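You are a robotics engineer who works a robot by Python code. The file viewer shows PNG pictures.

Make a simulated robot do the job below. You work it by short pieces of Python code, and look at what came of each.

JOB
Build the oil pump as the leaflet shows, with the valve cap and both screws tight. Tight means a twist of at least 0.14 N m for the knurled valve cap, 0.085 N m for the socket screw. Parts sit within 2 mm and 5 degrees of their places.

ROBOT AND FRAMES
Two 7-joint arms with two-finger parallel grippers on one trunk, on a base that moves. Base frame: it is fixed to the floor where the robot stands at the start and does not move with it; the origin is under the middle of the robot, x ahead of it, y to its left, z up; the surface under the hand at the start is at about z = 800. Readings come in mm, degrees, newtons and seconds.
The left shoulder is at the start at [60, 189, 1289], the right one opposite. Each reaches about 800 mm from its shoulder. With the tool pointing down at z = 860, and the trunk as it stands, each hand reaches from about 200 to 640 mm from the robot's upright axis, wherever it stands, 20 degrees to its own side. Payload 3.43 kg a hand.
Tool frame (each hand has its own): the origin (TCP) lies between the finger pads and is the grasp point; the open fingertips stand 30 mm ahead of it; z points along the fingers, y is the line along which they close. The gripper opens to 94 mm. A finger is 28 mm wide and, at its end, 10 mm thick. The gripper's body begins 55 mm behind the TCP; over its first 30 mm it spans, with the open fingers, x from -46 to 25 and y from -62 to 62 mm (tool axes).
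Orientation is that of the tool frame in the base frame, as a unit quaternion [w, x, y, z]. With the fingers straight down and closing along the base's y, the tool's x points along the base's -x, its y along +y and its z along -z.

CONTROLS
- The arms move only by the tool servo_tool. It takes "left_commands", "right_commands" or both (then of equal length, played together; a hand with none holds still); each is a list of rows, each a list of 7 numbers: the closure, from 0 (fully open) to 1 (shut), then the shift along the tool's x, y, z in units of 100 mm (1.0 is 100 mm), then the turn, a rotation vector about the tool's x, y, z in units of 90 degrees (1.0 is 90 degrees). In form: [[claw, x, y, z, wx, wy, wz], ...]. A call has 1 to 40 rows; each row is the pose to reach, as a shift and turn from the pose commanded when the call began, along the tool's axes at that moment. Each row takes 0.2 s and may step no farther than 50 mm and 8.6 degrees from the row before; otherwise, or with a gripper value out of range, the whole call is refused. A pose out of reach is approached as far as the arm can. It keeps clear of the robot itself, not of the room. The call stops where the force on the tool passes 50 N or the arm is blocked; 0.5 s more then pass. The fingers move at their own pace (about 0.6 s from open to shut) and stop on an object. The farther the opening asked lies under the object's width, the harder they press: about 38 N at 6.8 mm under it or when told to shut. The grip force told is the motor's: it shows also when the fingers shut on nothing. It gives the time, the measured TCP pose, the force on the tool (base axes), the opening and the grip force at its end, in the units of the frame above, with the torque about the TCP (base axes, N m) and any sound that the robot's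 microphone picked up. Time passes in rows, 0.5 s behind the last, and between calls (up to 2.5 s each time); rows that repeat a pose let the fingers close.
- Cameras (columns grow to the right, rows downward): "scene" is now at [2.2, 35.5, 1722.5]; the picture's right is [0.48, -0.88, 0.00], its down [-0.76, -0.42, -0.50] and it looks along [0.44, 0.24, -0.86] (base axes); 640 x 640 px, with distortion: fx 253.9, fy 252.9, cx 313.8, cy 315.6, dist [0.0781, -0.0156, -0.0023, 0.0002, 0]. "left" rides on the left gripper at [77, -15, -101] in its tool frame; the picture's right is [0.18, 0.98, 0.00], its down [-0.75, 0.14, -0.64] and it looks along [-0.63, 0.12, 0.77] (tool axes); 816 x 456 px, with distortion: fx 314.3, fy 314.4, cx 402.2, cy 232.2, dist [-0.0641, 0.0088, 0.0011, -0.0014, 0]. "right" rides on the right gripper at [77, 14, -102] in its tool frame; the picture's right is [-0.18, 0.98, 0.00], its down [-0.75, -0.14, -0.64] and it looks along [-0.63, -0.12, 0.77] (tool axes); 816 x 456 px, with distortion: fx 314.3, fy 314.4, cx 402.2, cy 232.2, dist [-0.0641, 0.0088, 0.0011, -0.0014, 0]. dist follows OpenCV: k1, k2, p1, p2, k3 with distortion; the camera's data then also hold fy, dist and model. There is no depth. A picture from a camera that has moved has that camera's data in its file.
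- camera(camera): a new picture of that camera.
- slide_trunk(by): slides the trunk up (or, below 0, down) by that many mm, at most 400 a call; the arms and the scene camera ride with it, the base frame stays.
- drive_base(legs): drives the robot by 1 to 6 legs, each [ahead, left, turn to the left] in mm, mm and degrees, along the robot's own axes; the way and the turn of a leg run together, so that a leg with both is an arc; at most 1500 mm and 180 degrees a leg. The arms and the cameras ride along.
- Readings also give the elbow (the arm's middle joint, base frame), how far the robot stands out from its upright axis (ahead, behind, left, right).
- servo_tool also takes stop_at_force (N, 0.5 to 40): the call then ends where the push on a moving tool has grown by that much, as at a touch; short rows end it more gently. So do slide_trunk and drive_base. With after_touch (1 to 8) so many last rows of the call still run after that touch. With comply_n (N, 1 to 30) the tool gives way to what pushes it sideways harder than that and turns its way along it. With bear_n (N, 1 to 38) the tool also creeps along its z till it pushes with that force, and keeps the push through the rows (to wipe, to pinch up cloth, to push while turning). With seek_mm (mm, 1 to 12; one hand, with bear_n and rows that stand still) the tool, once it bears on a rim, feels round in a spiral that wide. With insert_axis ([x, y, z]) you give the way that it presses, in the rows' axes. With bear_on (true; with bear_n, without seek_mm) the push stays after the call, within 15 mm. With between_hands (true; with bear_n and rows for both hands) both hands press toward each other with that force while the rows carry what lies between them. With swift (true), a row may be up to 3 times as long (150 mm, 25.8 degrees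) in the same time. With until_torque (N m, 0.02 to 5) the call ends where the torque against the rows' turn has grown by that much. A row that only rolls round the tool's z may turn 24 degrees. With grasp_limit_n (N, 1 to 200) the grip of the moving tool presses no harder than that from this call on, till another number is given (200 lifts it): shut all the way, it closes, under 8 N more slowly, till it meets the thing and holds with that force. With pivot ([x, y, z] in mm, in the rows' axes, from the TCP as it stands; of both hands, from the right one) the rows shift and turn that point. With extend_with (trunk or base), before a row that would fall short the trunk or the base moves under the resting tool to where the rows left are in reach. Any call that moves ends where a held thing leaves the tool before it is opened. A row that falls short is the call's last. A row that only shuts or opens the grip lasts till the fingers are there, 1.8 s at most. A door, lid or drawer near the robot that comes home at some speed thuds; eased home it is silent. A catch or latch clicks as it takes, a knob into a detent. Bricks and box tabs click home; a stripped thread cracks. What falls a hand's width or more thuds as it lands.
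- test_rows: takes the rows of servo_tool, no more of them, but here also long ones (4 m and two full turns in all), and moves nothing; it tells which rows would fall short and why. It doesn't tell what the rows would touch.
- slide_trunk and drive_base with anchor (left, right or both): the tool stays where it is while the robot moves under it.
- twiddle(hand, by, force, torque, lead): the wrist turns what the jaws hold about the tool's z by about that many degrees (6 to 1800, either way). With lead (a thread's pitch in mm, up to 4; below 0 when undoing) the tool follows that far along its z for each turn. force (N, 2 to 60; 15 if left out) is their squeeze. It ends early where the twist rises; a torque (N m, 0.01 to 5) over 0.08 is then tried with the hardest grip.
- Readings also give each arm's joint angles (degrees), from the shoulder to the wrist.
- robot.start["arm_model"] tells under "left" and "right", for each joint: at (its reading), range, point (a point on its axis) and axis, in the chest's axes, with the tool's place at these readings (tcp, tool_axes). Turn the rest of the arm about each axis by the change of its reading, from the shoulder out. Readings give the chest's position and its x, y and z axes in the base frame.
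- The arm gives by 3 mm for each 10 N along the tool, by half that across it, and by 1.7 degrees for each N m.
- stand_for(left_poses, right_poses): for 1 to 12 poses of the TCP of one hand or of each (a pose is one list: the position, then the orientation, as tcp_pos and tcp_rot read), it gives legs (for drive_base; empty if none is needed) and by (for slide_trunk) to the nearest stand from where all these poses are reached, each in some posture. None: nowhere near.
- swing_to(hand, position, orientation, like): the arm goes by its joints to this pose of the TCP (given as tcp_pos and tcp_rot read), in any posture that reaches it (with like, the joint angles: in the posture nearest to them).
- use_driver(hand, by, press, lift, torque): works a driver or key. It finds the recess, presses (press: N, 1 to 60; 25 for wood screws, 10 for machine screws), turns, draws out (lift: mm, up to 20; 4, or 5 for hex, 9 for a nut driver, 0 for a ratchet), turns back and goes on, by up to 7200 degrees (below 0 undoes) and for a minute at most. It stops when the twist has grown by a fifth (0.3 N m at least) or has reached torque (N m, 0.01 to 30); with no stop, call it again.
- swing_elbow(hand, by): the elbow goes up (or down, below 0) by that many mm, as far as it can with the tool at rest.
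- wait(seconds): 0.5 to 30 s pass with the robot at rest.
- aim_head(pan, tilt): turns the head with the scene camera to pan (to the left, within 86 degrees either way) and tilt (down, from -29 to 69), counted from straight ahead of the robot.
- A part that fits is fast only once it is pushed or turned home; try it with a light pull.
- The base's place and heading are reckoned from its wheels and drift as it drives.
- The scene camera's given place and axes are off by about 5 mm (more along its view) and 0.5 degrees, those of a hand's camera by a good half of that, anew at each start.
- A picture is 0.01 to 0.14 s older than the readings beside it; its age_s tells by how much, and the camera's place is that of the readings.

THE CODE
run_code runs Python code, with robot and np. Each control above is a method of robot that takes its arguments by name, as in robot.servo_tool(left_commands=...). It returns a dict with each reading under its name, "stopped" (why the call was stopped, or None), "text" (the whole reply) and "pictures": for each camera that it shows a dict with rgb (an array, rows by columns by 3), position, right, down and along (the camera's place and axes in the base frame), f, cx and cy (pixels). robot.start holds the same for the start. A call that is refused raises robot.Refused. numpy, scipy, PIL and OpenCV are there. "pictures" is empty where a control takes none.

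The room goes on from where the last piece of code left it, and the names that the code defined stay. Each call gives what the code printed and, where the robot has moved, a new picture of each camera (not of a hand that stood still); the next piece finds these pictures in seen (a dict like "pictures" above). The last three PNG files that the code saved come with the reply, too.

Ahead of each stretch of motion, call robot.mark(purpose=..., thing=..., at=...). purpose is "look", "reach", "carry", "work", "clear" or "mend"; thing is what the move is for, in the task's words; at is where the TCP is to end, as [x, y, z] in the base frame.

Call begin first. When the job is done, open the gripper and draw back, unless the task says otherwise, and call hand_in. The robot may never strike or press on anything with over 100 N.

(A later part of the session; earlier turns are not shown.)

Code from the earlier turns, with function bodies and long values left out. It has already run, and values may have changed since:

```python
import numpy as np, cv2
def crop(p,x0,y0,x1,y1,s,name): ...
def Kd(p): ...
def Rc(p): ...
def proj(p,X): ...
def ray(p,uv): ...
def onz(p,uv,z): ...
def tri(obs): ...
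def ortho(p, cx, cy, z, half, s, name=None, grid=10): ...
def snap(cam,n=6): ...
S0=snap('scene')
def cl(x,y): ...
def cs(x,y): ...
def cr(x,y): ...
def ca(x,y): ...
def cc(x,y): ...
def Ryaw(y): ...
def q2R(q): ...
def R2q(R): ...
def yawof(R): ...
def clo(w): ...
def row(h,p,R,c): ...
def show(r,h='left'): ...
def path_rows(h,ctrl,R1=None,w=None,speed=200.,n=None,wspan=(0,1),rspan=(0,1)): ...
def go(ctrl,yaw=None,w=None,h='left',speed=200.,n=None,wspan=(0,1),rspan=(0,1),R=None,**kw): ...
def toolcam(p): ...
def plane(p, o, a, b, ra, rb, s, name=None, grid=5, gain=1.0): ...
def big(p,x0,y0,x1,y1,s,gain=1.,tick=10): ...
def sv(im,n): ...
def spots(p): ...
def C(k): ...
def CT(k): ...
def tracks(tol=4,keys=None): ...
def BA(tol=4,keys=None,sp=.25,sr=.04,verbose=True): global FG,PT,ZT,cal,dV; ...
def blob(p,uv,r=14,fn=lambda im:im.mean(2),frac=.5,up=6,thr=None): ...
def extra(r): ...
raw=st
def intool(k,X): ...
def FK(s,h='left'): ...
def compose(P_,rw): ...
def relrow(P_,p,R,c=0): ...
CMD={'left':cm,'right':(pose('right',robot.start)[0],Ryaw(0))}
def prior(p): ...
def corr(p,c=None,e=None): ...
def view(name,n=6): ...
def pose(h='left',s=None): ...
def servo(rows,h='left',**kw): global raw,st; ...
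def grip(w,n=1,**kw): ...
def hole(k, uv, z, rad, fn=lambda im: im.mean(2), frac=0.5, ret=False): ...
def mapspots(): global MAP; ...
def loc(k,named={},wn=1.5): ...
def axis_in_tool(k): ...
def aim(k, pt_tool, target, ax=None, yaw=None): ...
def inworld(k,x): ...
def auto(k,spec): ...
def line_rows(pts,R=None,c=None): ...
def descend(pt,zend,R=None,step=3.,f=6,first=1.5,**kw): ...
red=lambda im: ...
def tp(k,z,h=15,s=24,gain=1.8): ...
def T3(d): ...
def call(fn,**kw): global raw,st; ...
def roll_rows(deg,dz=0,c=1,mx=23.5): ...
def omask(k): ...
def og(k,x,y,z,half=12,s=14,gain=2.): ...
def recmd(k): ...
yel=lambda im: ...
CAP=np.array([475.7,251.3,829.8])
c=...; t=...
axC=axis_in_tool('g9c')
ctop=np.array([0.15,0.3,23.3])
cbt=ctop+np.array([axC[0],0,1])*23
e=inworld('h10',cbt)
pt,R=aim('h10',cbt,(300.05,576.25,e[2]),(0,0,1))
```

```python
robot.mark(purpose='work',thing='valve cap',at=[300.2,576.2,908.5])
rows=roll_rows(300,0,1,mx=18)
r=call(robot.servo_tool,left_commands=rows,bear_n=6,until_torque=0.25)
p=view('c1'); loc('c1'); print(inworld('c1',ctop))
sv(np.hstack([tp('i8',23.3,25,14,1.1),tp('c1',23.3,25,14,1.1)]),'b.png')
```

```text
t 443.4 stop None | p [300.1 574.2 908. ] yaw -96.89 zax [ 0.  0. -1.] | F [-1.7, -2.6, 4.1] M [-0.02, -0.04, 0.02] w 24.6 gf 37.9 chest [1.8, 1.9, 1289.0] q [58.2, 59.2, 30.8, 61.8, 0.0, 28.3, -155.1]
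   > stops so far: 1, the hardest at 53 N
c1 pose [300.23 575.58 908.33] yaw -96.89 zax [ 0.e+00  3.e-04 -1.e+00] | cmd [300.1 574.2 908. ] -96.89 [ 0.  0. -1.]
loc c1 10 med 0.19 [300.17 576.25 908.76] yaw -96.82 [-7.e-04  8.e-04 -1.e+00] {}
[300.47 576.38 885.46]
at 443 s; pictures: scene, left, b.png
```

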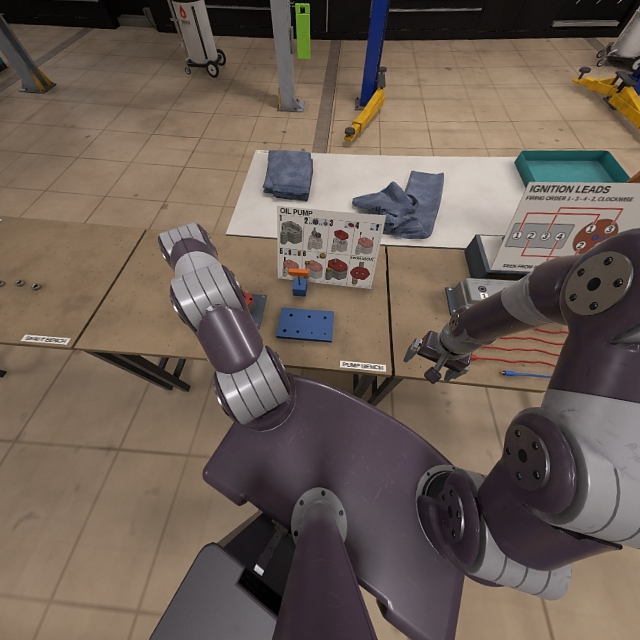

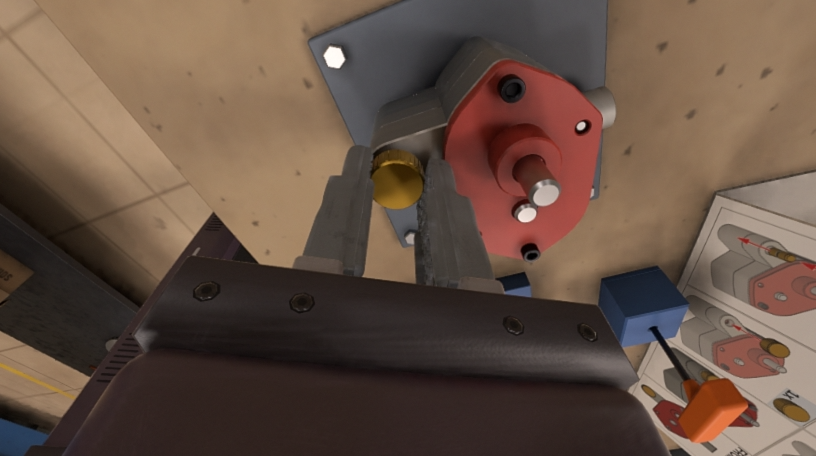

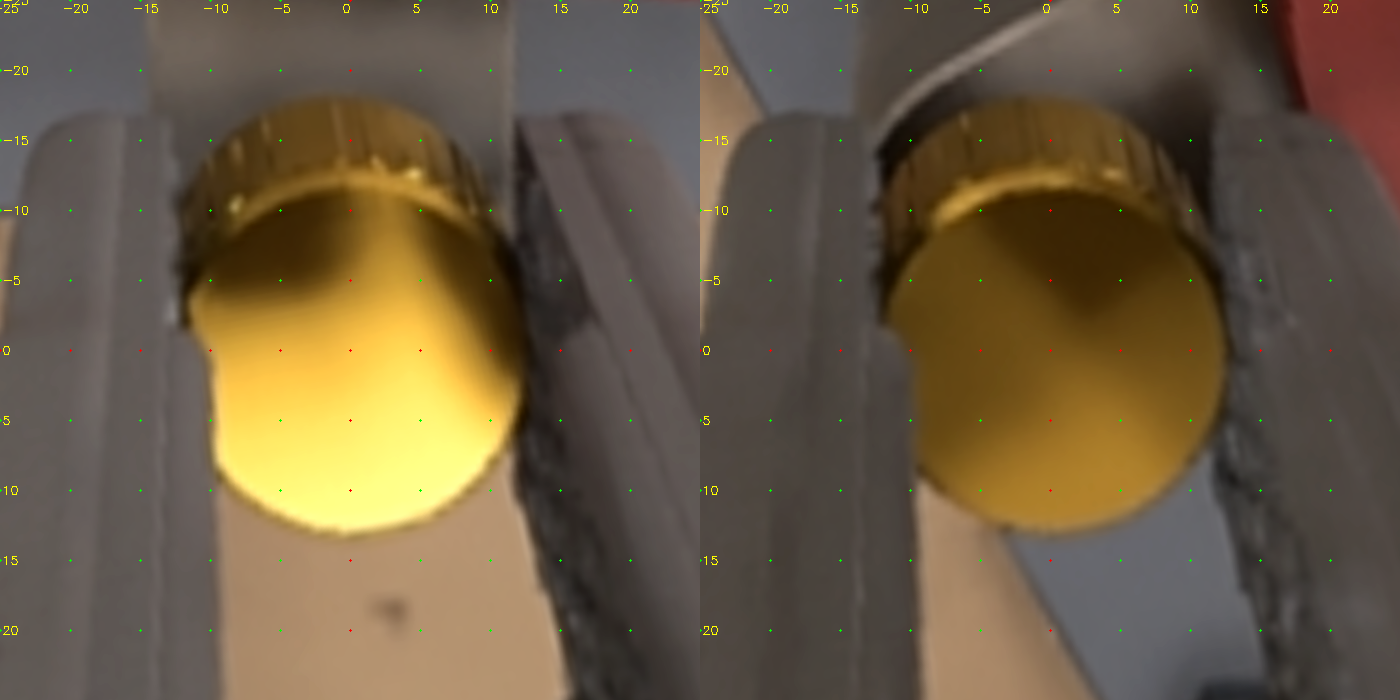

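```python
recmd('c1')
robot.mark(purpose='work',thing='valve cap',at=[300.1,576.2,908.8])
rows=[[clo(34),0,0,-0.003,0,0,0]]+[[rw[0],0,0,-0.003]+rw[4:] for rw in roll_rows(-300,0,clo(34))]
grip(34)
p=view('c2'); loc('c2')
zt_=C('c2')['pt'][2]
dz=max(0,909-zt_); print('raise',dz)
rows=[[rw[0],0,0,-dz/100]+rw[4:] for rw in roll_rows(-300,0,clo(34))]
servo(rows)
p=view('c3'); loc('c3')
sv(np.hstack([tp('c2',23.3,25,14,1.1),tp('c3',23.3,25,14,1.1)]),'b.png')
sv(np.hstack([og(k,300,576.2,885.5,20,16,1.1) for k in('c2','c3')]),'a.png')
```

```text
t 444.9 stop None | p [300.2 574.6 907.9] yaw -96.81 zax [ 0.0013 -0.0015 -1.    ] | F [-0.2, 1.5, 1.0] M [0.05, -0.01, 0.02] w 33.3 gf 0.1 chest [1.7, 3.4, 1288.9] q [58.2, 59.0, 30.8, 61.9, 0.1, 28.3, -155.1]
   > left_mean force: [-0.07, -0.36, 0.54]
   > right_mean force: [-0.03, 0.42, 0.21]
   > stops so far: 1, the hardest at 53 N
c2 pose [300.32 575.99 908.26] yaw -96.82 zax [ 7.e-04 -9.e-04 -1.e+00] | cmd [300.13 575.23 908.38] -96.86 [-4.e-04  4.e-04 -1.e+00]
loc c2 10 med 0.17 [300.19 576.66 908.62] yaw -96.83 [-1.e-04 -0.e+00 -1.e+00] {}
raise 0.3843267918192623
t 448.1 stop None | p [299.7 573.7 907.4] yaw -156.82 zax [-0.0016 -0.0024 -1.    ] | F [-0.8, 1.1, 0.7] M [-0.01, 0.0, 0.0] w 33.3 gf 0.1 chest [1.7, 3.3, 1288.9] q [58.3, 59.6, 30.0, 62.5, 0.3, 27.9, 144.7]
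   > stops so far: 1, the hardest at 53 N
c3 pose [299.92 574.76 907.34] yaw -156.84 zax [ 0.     -0.0021 -1.    ] | cmd [300.13 575.23 908.76] -156.86 [-4.e-04  4.e-04 -1.e+00]
loc c3 12 med 0.14 [300.51 575.97 907.28] yaw -156.82 [ 0.001  -0.0027 -1.    ] {}
at 448 s; pictures: scene, left, b.png, a.png
```

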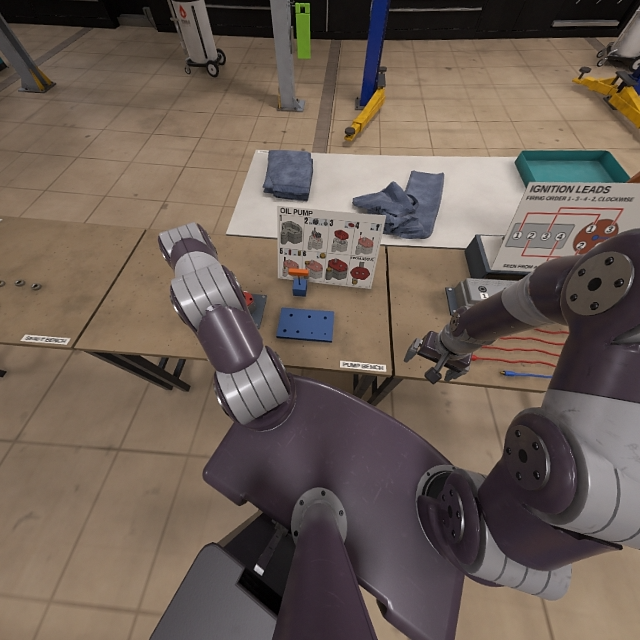

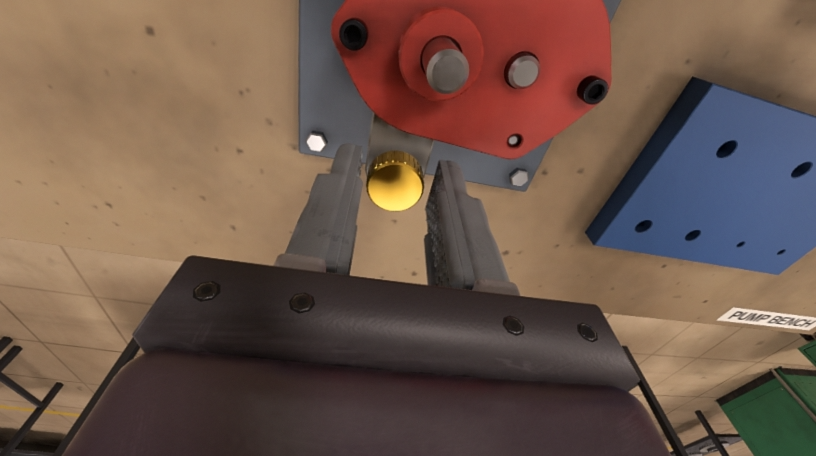

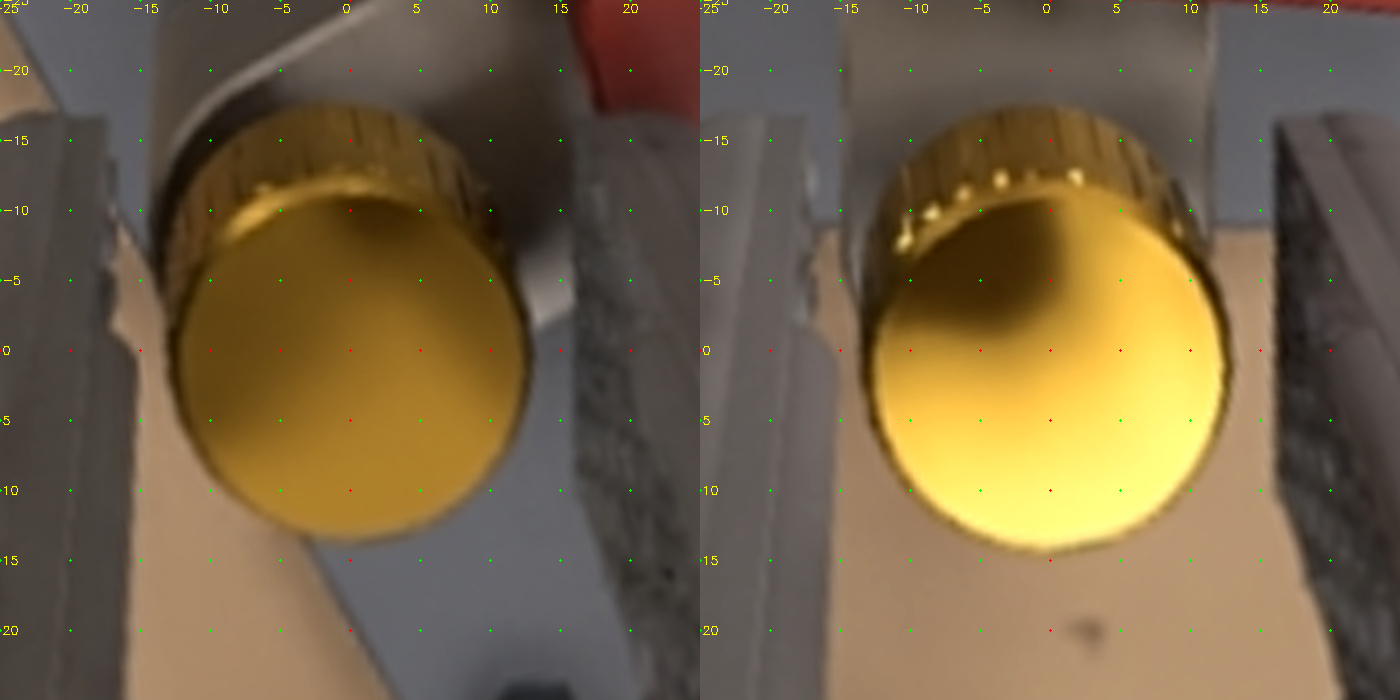

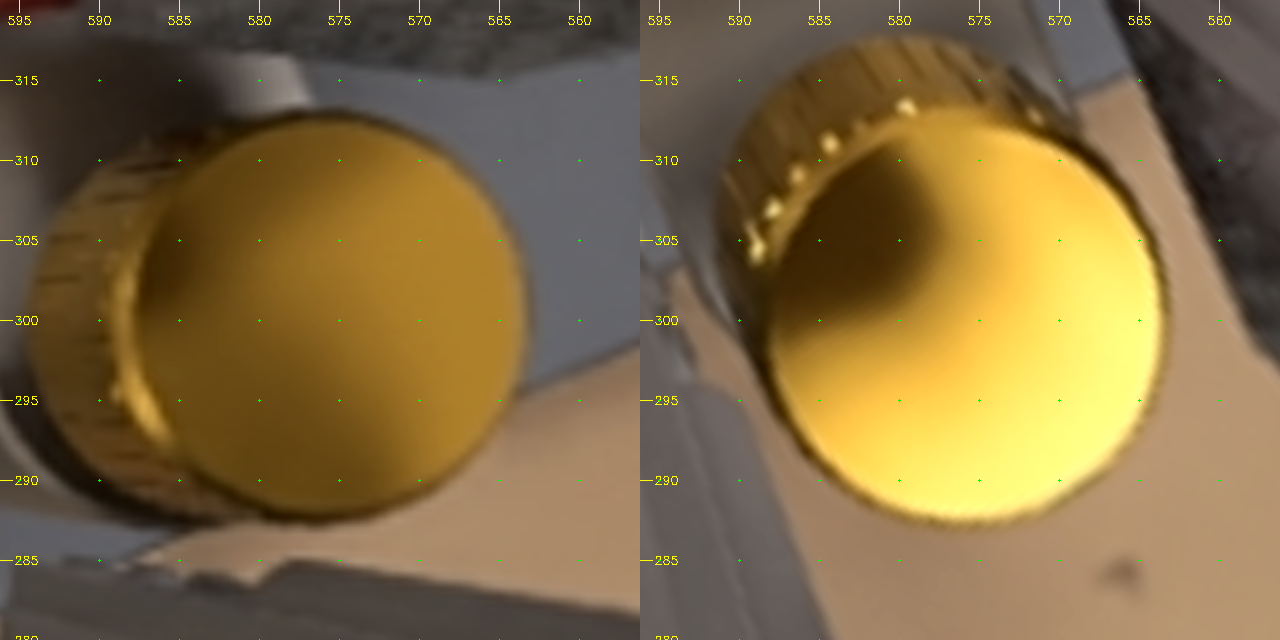

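```python
servo([[clo(34),-0.004,0,-0.024,0,0,0],[1,-0.004,0,-0.024,0,0,0]],grasp_limit_n=15)
p=view('c4'); loc('c4')
def stroke(name):
    c0=CMD['left']
    r=servo(roll_rows(300,0.4,1,mx=20),until_torque=0.2)
    if r['stopped']: CMD['left']=pose('left',raw)
    view(name); loc(name); return r
if C('c4')['pt'][2]>908.6:
    r=stroke('c5')
    sv(np.hstack([og(k,300,576.2,z,20,16,1.1) for k,z in(('c4',885.7),('c5',884.4))]),'a.png')
```

```text
t 449.0 stop None | p [299.4 576.4 908.9] yaw -156.93 zax [-0.0035 -0.0028 -1.    ] | F [-1.8, 1.0, 0.3] M [0.04, -0.03, -0.05] w 24.3 gf 14.9 chest [1.3, 3.6, 1288.8] q [58.2, 59.2, 30.0, 62.8, 0.0, 28.2, 144.9]
   > stops so far: 1, the hardest at 53 N
c4 pose [299.61 576.11 909.42] yaw -156.92 zax [-0.0028 -0.0036 -1.    ] | cmd [299.77 575.07 911.16] -156.86 [-4.e-04  4.e-04 -1.e+00]
loc c4 14 med 0.13 [300.   576.17 909.62] yaw -156.90 [-0.0022 -0.0033 -1.    ] {}
t 452.6 stop None | p [299.2 575.6 907.2] yaw -97.13 zax [ 8.e-04 -1.e-02 -1.e+00] | F [2.5, 1.0, 0.0] M [0.02, 0.03, -0.01] w 24.3 gf 14.2 chest [1.9, 1.8, 1288.8] q [58.4, 59.1, 30.4, 62.4, 0.6, 28.2, -156.0]
   > stops so far: 1, the hardest at 53 N
c5 pose [299.25 576.55 907.48] yaw -97.10 zax [ 8.0e-04 -7.3e-03 -1.0e+00] | cmd [299.77 575.07 910.76] -96.86 [-4.e-04  4.e-04 -1.e+00]
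loc c5 10 med 0.16 [300.04 576.44 908.79] yaw -97.08 [ 0.0015 -0.006  -1.    ] {}
at 453 s; pictures: scene, left, a.png
```

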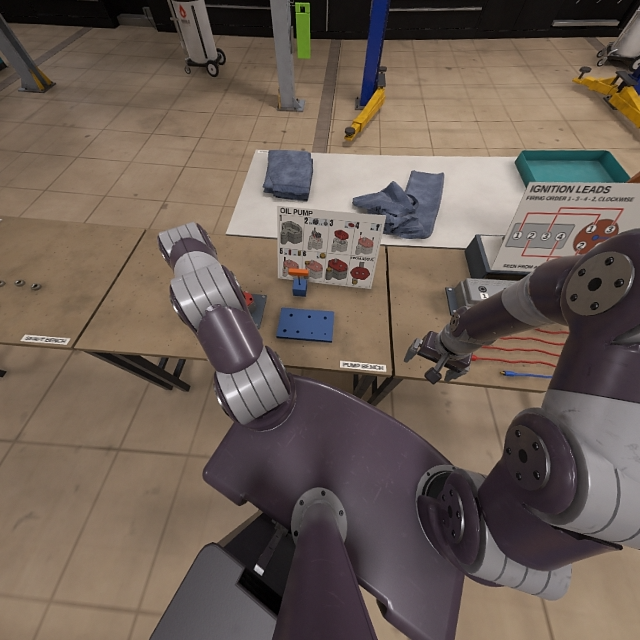

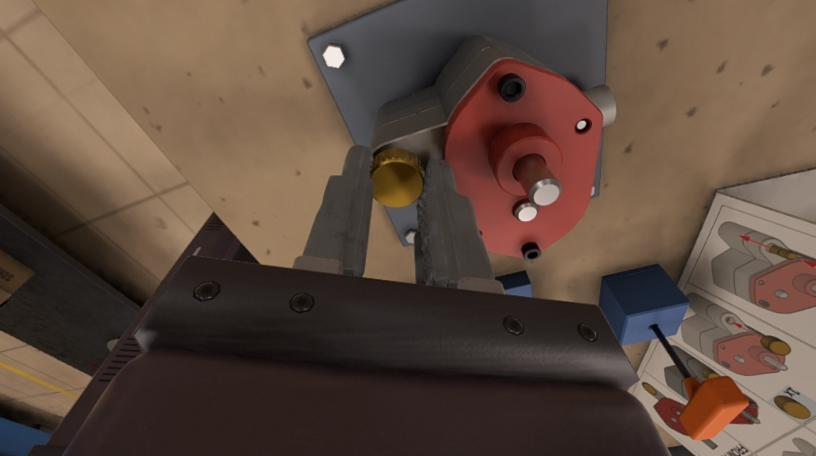

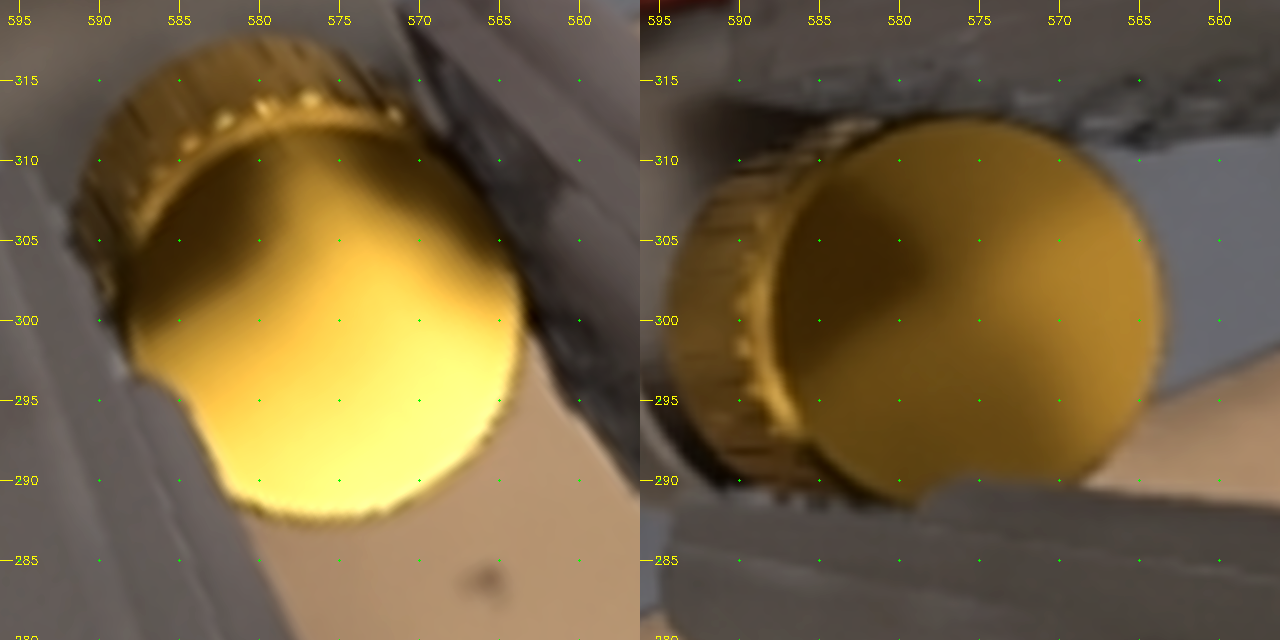

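```python
def regrip(name,dz=-0.4,dx=0,dy=0,back=300,shut=True):
    o=clo(34); rr=roll_rows(-back,0,o)
    rows=[[o,0,0,0,0,0,0]]+[[o,dx/100,dy/100,dz/100]+rw[4:] for rw in rr]
    if shut: rows+=[rows[-1][:],[1]+rows[-1][1:]]
    servo(rows); view(name); loc(name)
d_=CMD['left'][1].T@np.array([0.2,0.2,0])
regrip('c6',-0.4,d_[0],d_[1])
if C('c6')['pt'][2]>908.5:
    r=stroke('c7')
    sv(np.hstack([og(k,300,576.2,z,20,16,1.1) for k,z in(('c6',884.4),('c7',883.15))]),'a.png')
```

```text
t 457.5 stop None | p [300.3 576.1 908.6] yaw -156.82 zax [ 0.0036 -0.0074 -1.    ] | F [-0.1, -0.6, 0.9] M [0.0, 0.01, -0.01] w 24.3 gf 14.5 chest [2.2, 1.6, 1288.9] q [58.4, 59.5, 29.5, 62.8, 0.7, 28.2, 144.2]
   > left_mean force: [-0.16, 0.01, 0.36]
   > right_mean force: [0.23, -0.14, -0.08]
   > stops so far: 1, the hardest at 53 N
c6 pose [300.48 575.83 909.28] yaw -156.79 zax [ 0.0043 -0.0069 -1.    ] | cmd [299.97 575.27 911.16] -156.86 [-4.e-04  4.e-04 -1.e+00]
loc c6 14 med 0.17 [300.64 576.47 909.61] yaw -156.81 [ 0.0031 -0.0048 -1.    ] {}
t 461.0 stop None | p [299.7 574.9 907.7] yaw -96.89 zax [ 0.  0. -1.] | F [2.1, 1.9, -0.1] M [0.02, 0.0, 0.01] w 24.3 gf 14.2 chest [1.4, 2.0, 1288.3] q [58.3, 59.0, 30.5, 62.5, 0.0, 27.9, -155.1]
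   > stops so far: 1, the hardest at 53 N
c7 pose [300.32 576.19 908.51] yaw -96.88 zax [-2.e-04 -1.e-04 -1.e+00] | cmd [299.97 575.27 910.76] -96.86 [-4.e-04  4.e-04 -1.e+00]
loc c7 10 med 0.18 [300.21 576.74 908.75] yaw -96.82 [-4.e-04  7.e-04 -1.e+00] {}
at 461 s; pictures: scene, a.png
```

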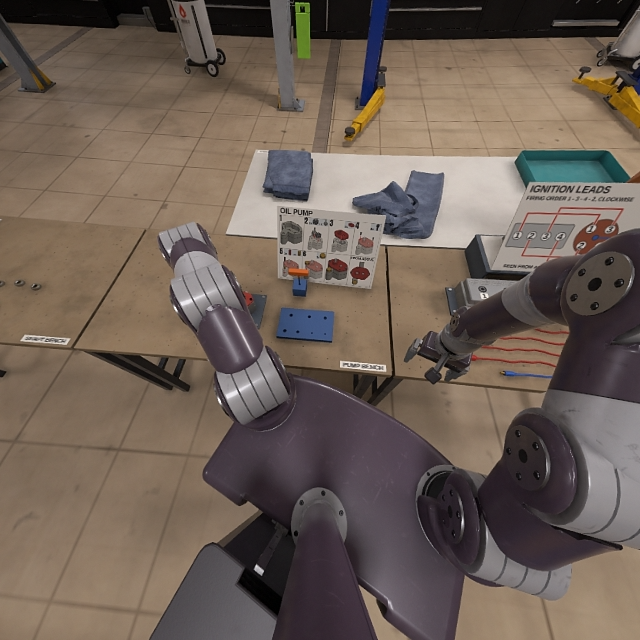

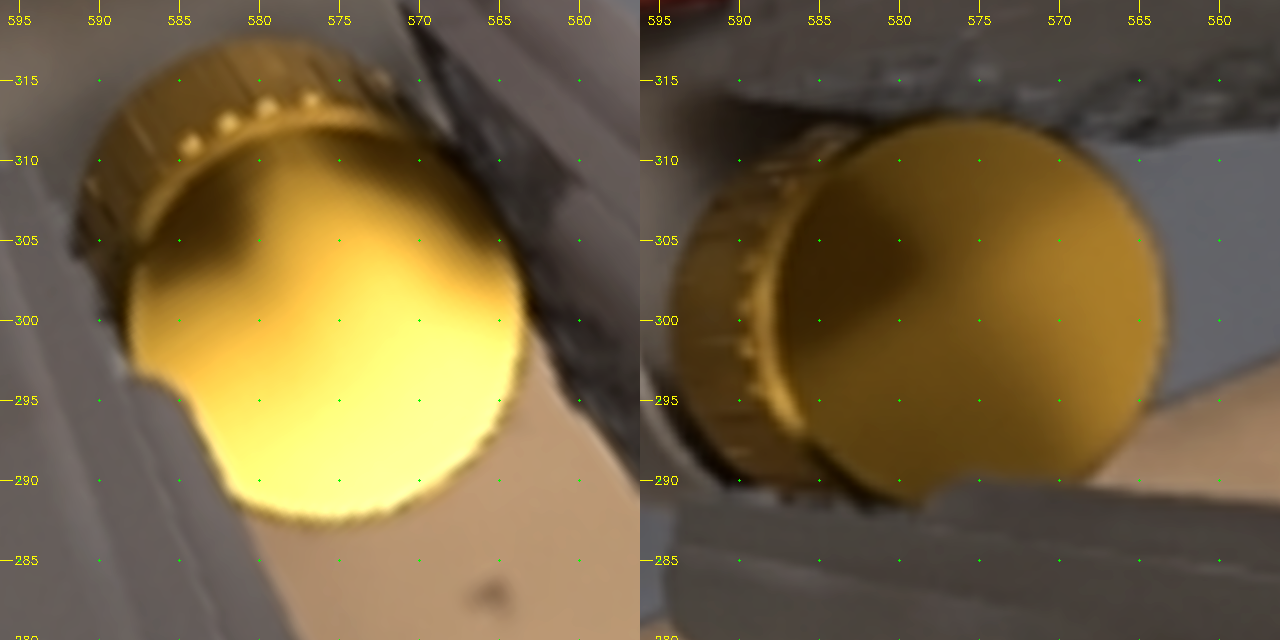

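```python
def stroke(name,tq=0.2):
    r=servo(roll_rows(300,0.4,1,mx=8.2),until_torque=tq)
    if r['stopped']: CMD['left']=pose('left',raw)
    view(name); loc(name); return r
regrip('c8',0.0)
if C('c8')['pt'][2]>908.4:
    r=stroke('c9')
    sv(np.hstack([og(k,300,576.2,z,20,16,1.1) for k,z in(('c8',883.3),('c9',882.1))]),'a.png')
```

```text
t 465.7 stop None | p [299.9 574.8 908.2] yaw -156.82 zax [-0.0035 -0.0028 -1.    ] | F [-0.1, -0.7, 0.8] M [-0.07, 0.01, 0.01] w 24.3 gf 14.3 chest [1.3, 1.0, 1288.7] q [58.2, 59.7, 29.3, 62.8, 0.0, 28.3, 145.0]
   > left_mean force: [0.06, -0.22, 0.18]
   > right_mean force: [0.08, 0.05, 0.06]
   > stops so far: 1, the hardest at 53 N
c8 pose [299.83 576.01 908.91] yaw -156.80 zax [-0.0017 -0.003  -1.    ] | cmd [299.97 575.27 910.76] -156.86 [-4.e-04  4.e-04 -1.e+00]
loc c8 14 med 0.16 [300.76 576.46 909.28] yaw -156.82 [-0.003  -0.0029 -1.    ] {}
t 471.2 stop stopped in row 25 (left hand): the torque grew by the amount asked; the commanded pose is now the measured one | p [299.4 574.7 907.7] yaw 15.98 zax [-0.0011 -0.0062 -1.    ] | F [-0.6, -1.6, 1.3] M [0.0, 0.02, -0.08] w 24.3 gf 14.0 chest [1.1, 1.0, 1288.7] q [58.4, 59.6, 29.8, 62.5, 0.4, 28.2, -42.6]
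   > stops so far: 1, the hardest at 53 N
   > stopped in row 25 (left hand): the torque grew by the amount asked; the commanded pose is now the measured one
   (commanded place re-read)
c9 pose [299.59 575.57 908.28] yaw 16.07 zax [-0.001  -0.0057 -1.    ] | cmd [299.4 574.7 907.7] 15.98 [-0.0011 -0.0062 -1.    ]
loc c9 24 med 0.12 [299.61 576.25 908.81] yaw 16.07 [-9.0e-04 -5.1e-03 -1.0e+00] {}
at 471 s; pictures: scene, left, a.png
```

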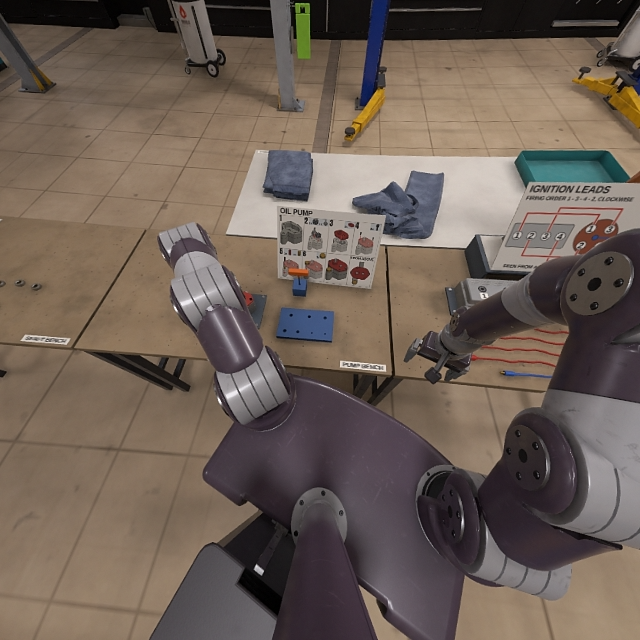

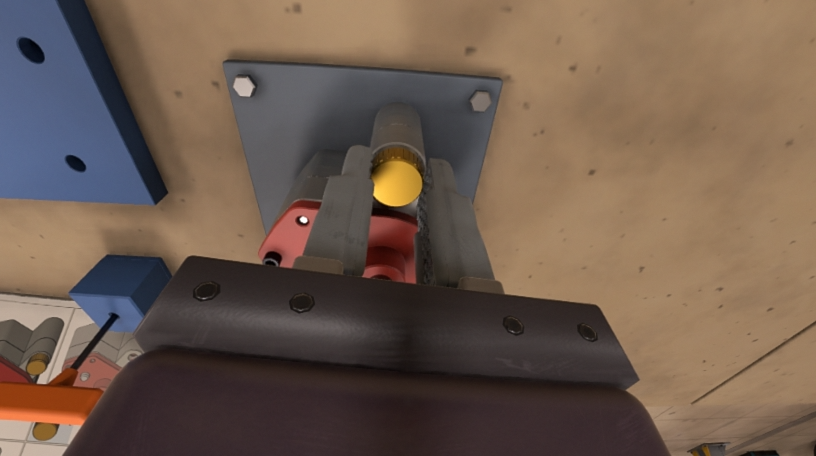

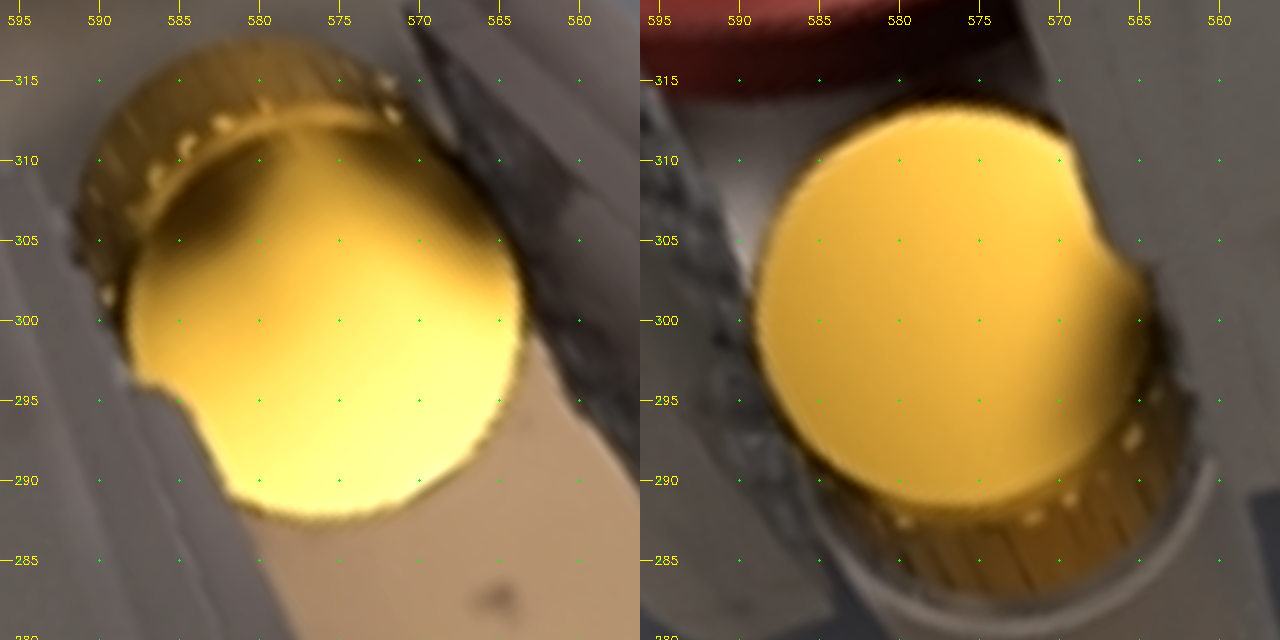

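```python
rows=[[1,0,0,0,0,0,0.4*(i+1)/90] for i in range(40)]
y0=yawof(CMD['left'][1])
r=call(robot.servo_tool,left_commands=rows,until_torque=0.27,grasp_limit_n=200)
print('turned',y0-yawof(CMD['left'][1]))
p=view('c10'); loc('c10')
sv(np.hstack([og(k,300,576.2,883,22,16,1.2) for k in('c9','c10')]),'a.png')
```

```text
t 476.2 stop stopped in row 20 (left hand): the torque grew by the amount asked; the commanded pose is now the measured one | p [299.4 574.7 907.6] yaw 9.52 zax [ 3.e-04 -4.e-03 -1.e+00] | F [0.2, -1.5, 1.6] M [0.02, 0.0, 0.0] w 23.9 gf 36.7 chest [1.2, 1.0, 1288.7] q [58.3, 59.5, 29.9, 62.6, 0.3, 28.1, -49.1]
   > stops so far: 1, the hardest at 53 N
   > stopped in row 20 (left hand): the torque grew by the amount asked; the commanded pose is now the measured one
turned 6.466856518585923
c10 pose [299.39 576.1  908.48] yaw 9.52 zax [ 5.0e-04 -3.6e-03 -1.0e+00] | cmd [299.4 574.7 907.6] 9.52 [ 3.e-04 -4.e-03 -1.e+00]
loc c10 21 med 0.08 [299.54 576.24 908.78] yaw 9.49 [-8.0e-04 -3.6e-03 -1.0e+00] {}
at 476 s; pictures: scene, left, a.png
```

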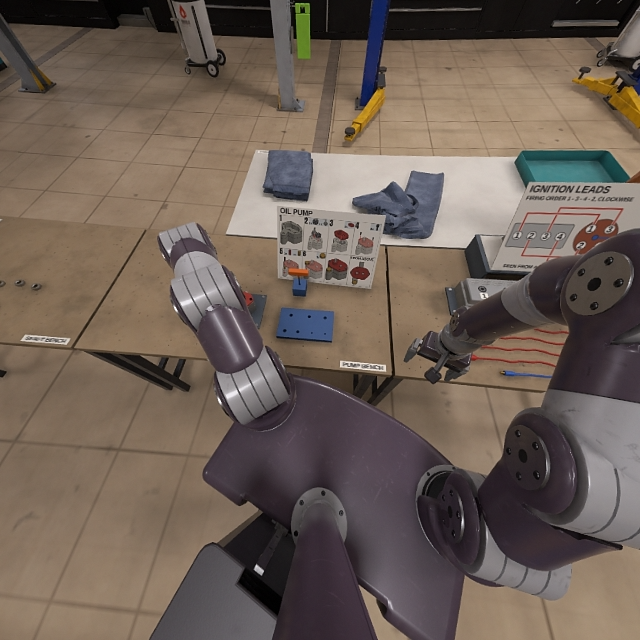

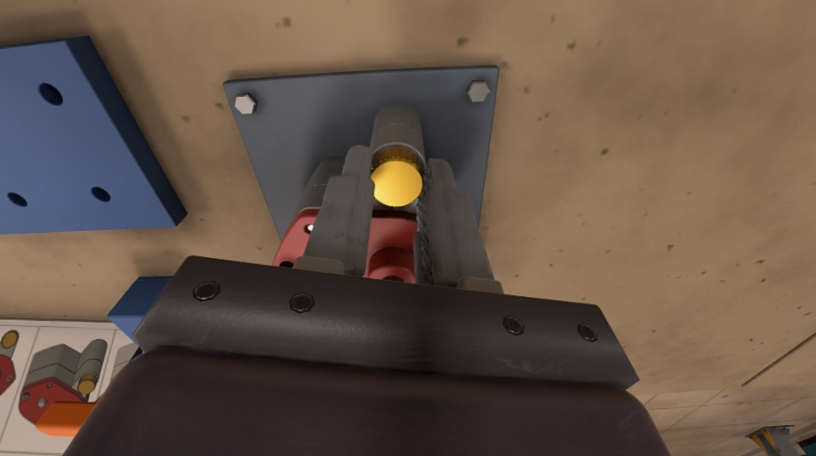

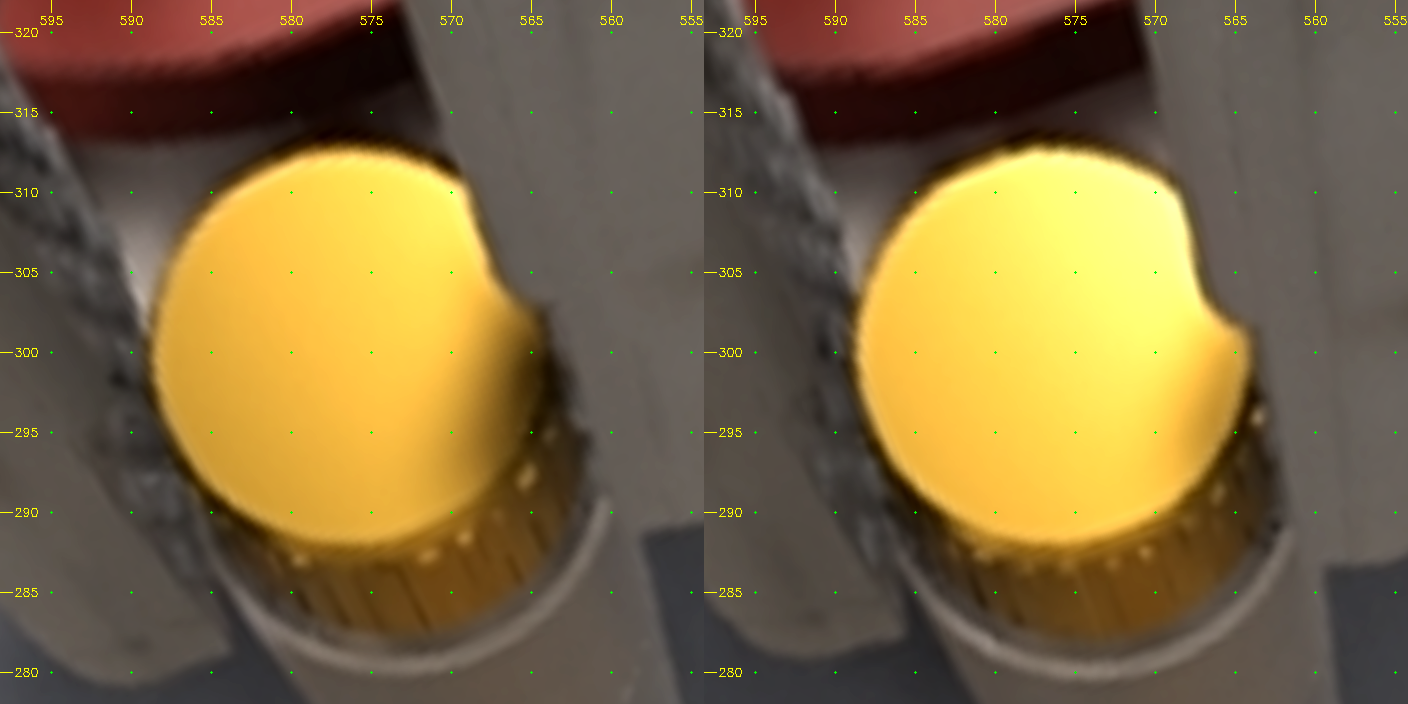

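```python
r=call(robot.servo_tool,left_commands=[[1,0,0,0,0,0,0.7/90],[1,0,0,0,0,0,1.4/90]])
```

```text
t 476.8 stop None | p [299.5 574.7 907.6] yaw 8.95 zax [ 3.e-04 -4.e-03 -1.e+00] | F [0.8, -2.4, 1.2] M [-0.02, -0.04, 0.4] w 23.9 gf 36.6 chest [1.2, 0.9, 1288.7] q [58.3, 59.6, 29.8, 62.5, 0.3, 28.2, -49.6]
   > stops so far: 1, the hardest at 53 N
at 477 s; pictures: scene
```

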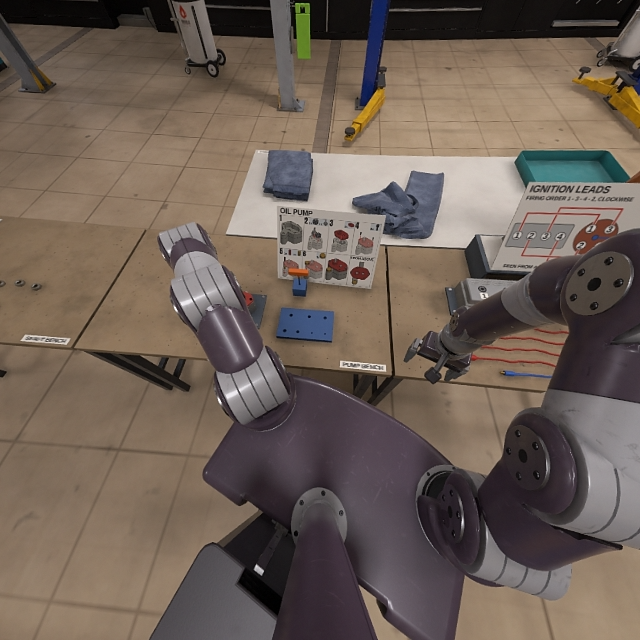

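```python
robot.mark(purpose='clear',thing='valve cap',at=[318,535,1040])
grip(36)
c=CMD['left'][0]
go([(c[0],c[1],975),(318,535,1040)],w=94,speed=170,wspan=(.3,1))
p=view('end'); loc('end')
sv(big(p,350,60,530,210,8,1.15,0)[::-1,::-1].copy(),'a.png')
S1=snap('scene'); sv(np.hstack([big(S0,200,190,400,360,4,1,0),big(S1,200,190,400,360,4,1,0)]),'b.png')
sv(np.hstack([og('end',300,576.2,883,18,12,1.2),og('end',379.7,534.7,883,18,12,1.5),og('end',343,621.4,883,18,12,1.5)]),'c.png')
```

```text
t 477.8 stop None | p [298.6 577.6 909.4] yaw 8.02 zax [-0.0016 -0.0061 -1.    ] | F [0.5, 0.6, 0.2] M [-0.02, 0.01, 0.0] w 36.1 gf 0.1 chest [1.7, 1.7, 1288.6] q [58.3, 59.7, 29.7, 62.4, 0.2, 28.4, -50.5]
   > left_mean force: [0.02, -1.28, 0.18]
   > right_mean force: [0.0, -0.02, -0.01]
   > stops so far: 1, the hardest at 53 N
t 479.7 stop None | p [ 316.7  536.3 1040. ] yaw 7.91 zax [-2.e-03 -1.e-04 -1.e+00] | F [0.0, 0.4, 0.3] M [-0.02, 0.01, -0.01] w 93.4 gf 0.1 chest [2.7, 2.4, 1289.7] q [53.4, 34.9, 31.3, 80.0, -0.2, 33.8, -45.3]
   > stops so far: 1, the hardest at 53 N
end pose [ 317.11  536.72 1040.56] yaw 7.91 zax [-3.1e-03  3.0e-04 -1.0e+00] | cmd [ 318.  535. 1040.] 8.95 [ 3.e-04 -4.e-03 -1.e+00]
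loc end 33 med 0.12 [ 316.85  535.91 1040.6 ] yaw 7.96 [-2.5e-03  9.0e-04 -1.0e+00] {}
at 480 s; pictures: scene, left, a.png, b.png, c.png
```

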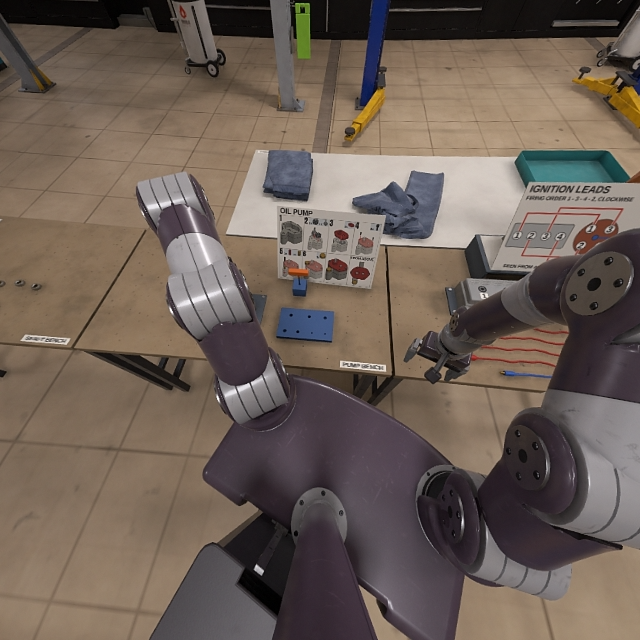

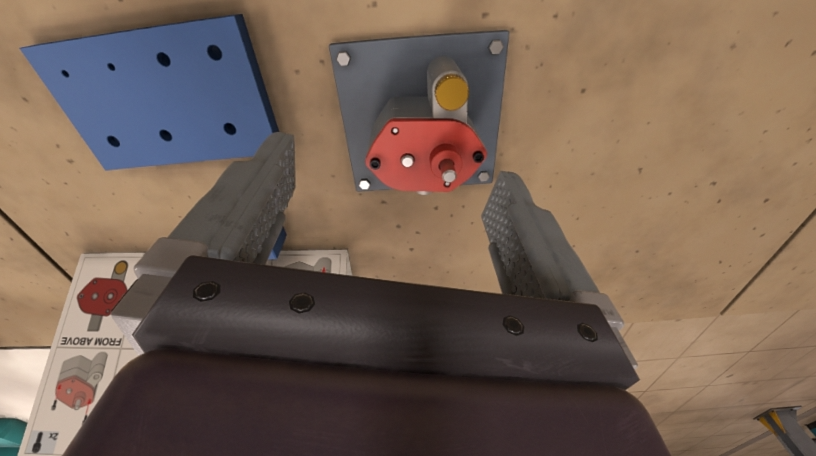

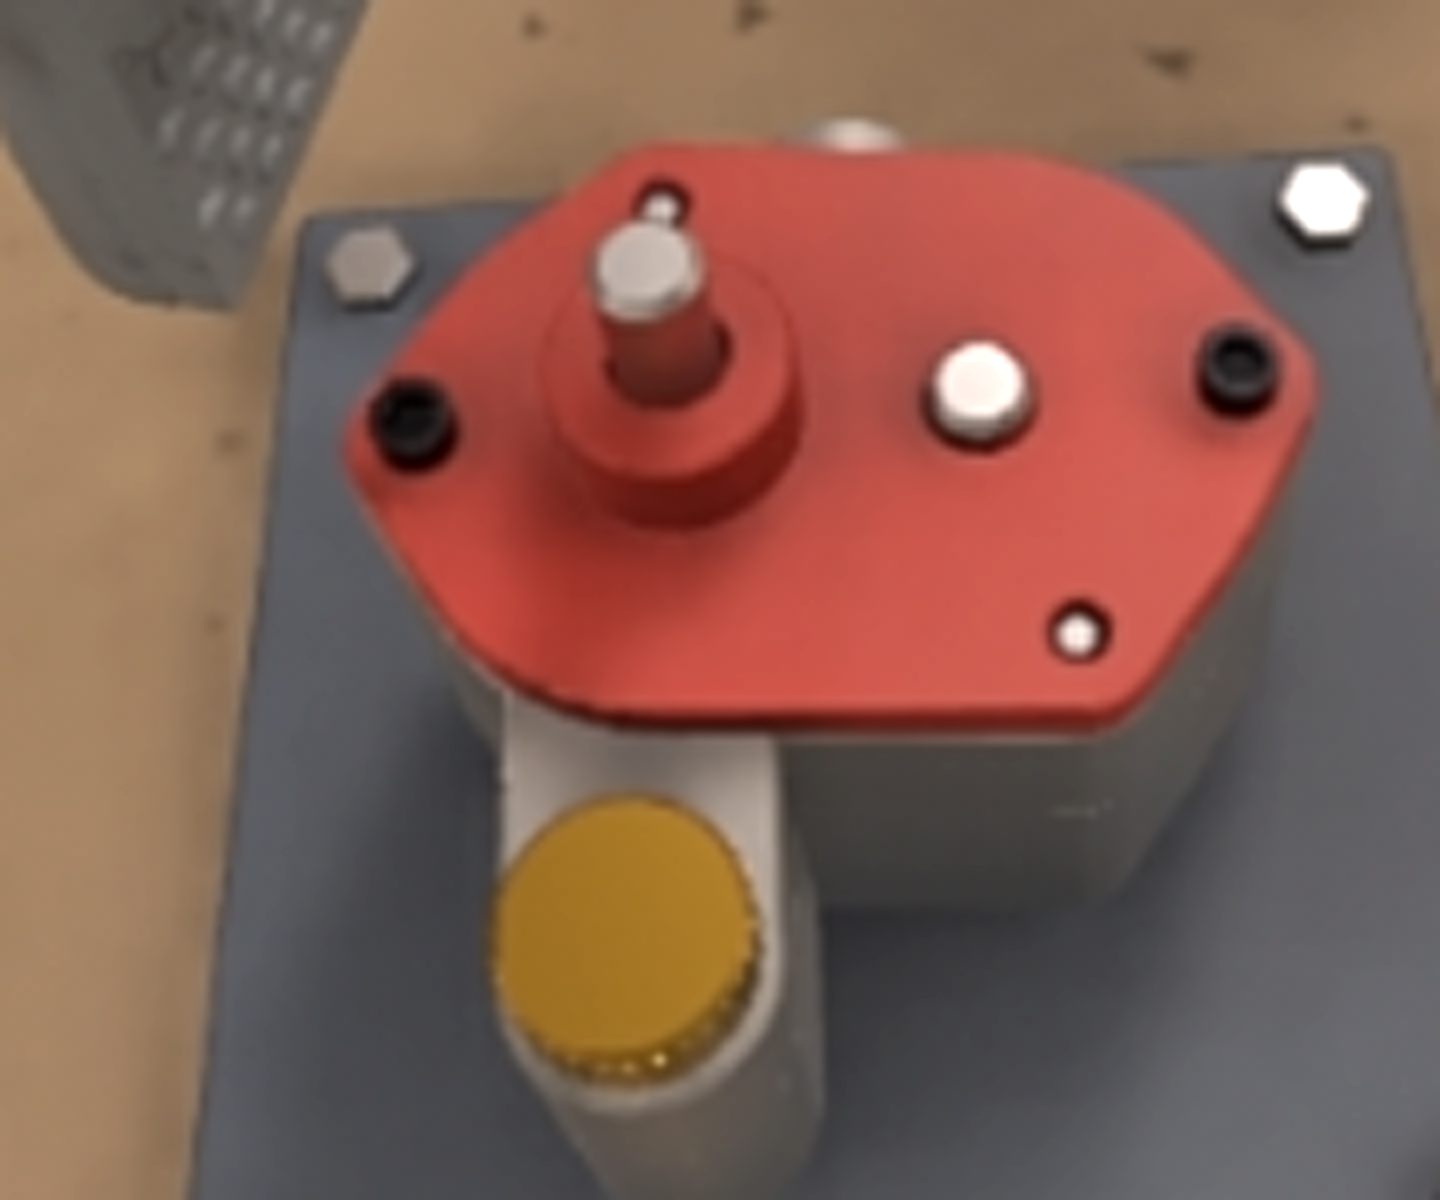

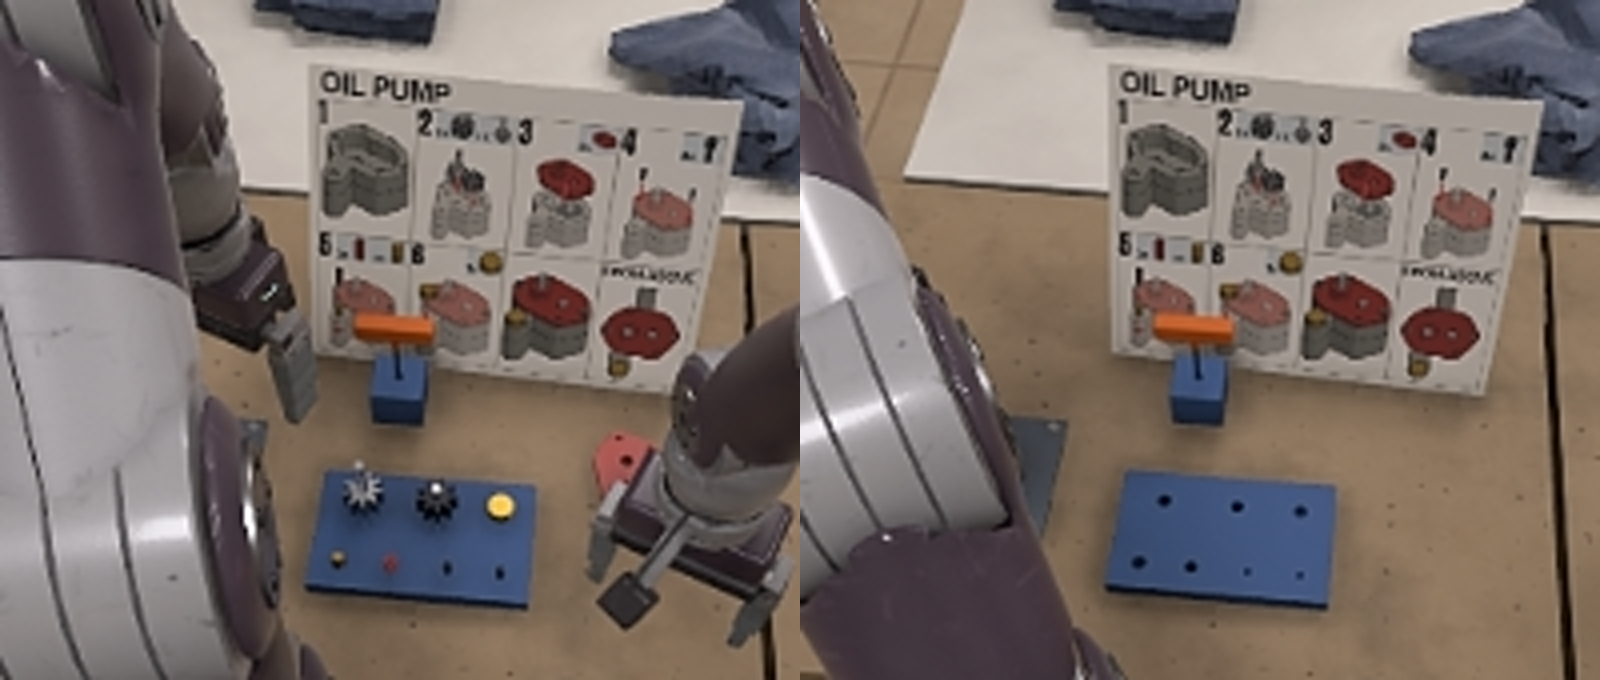

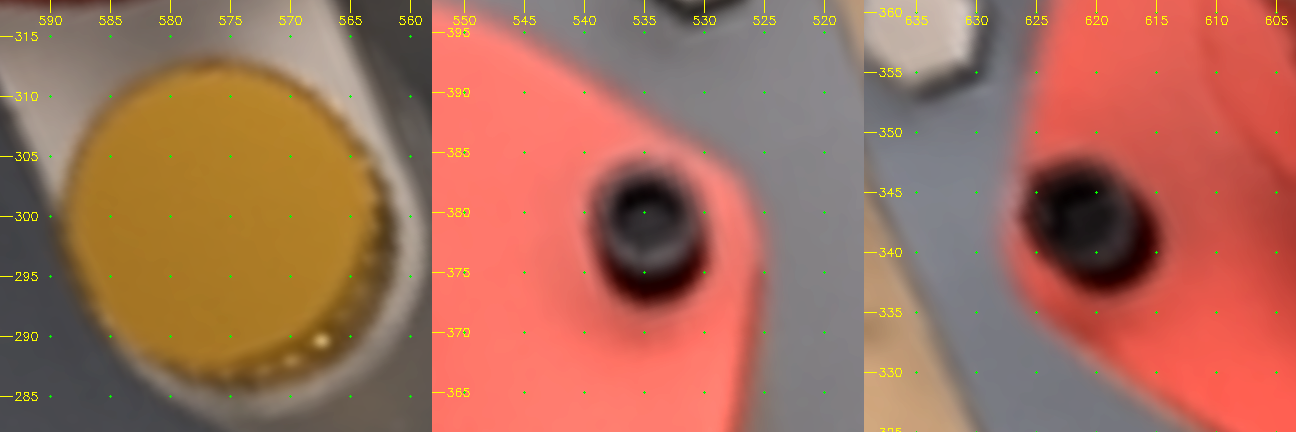

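Request:
hand_in()

```text
Handed in.
```

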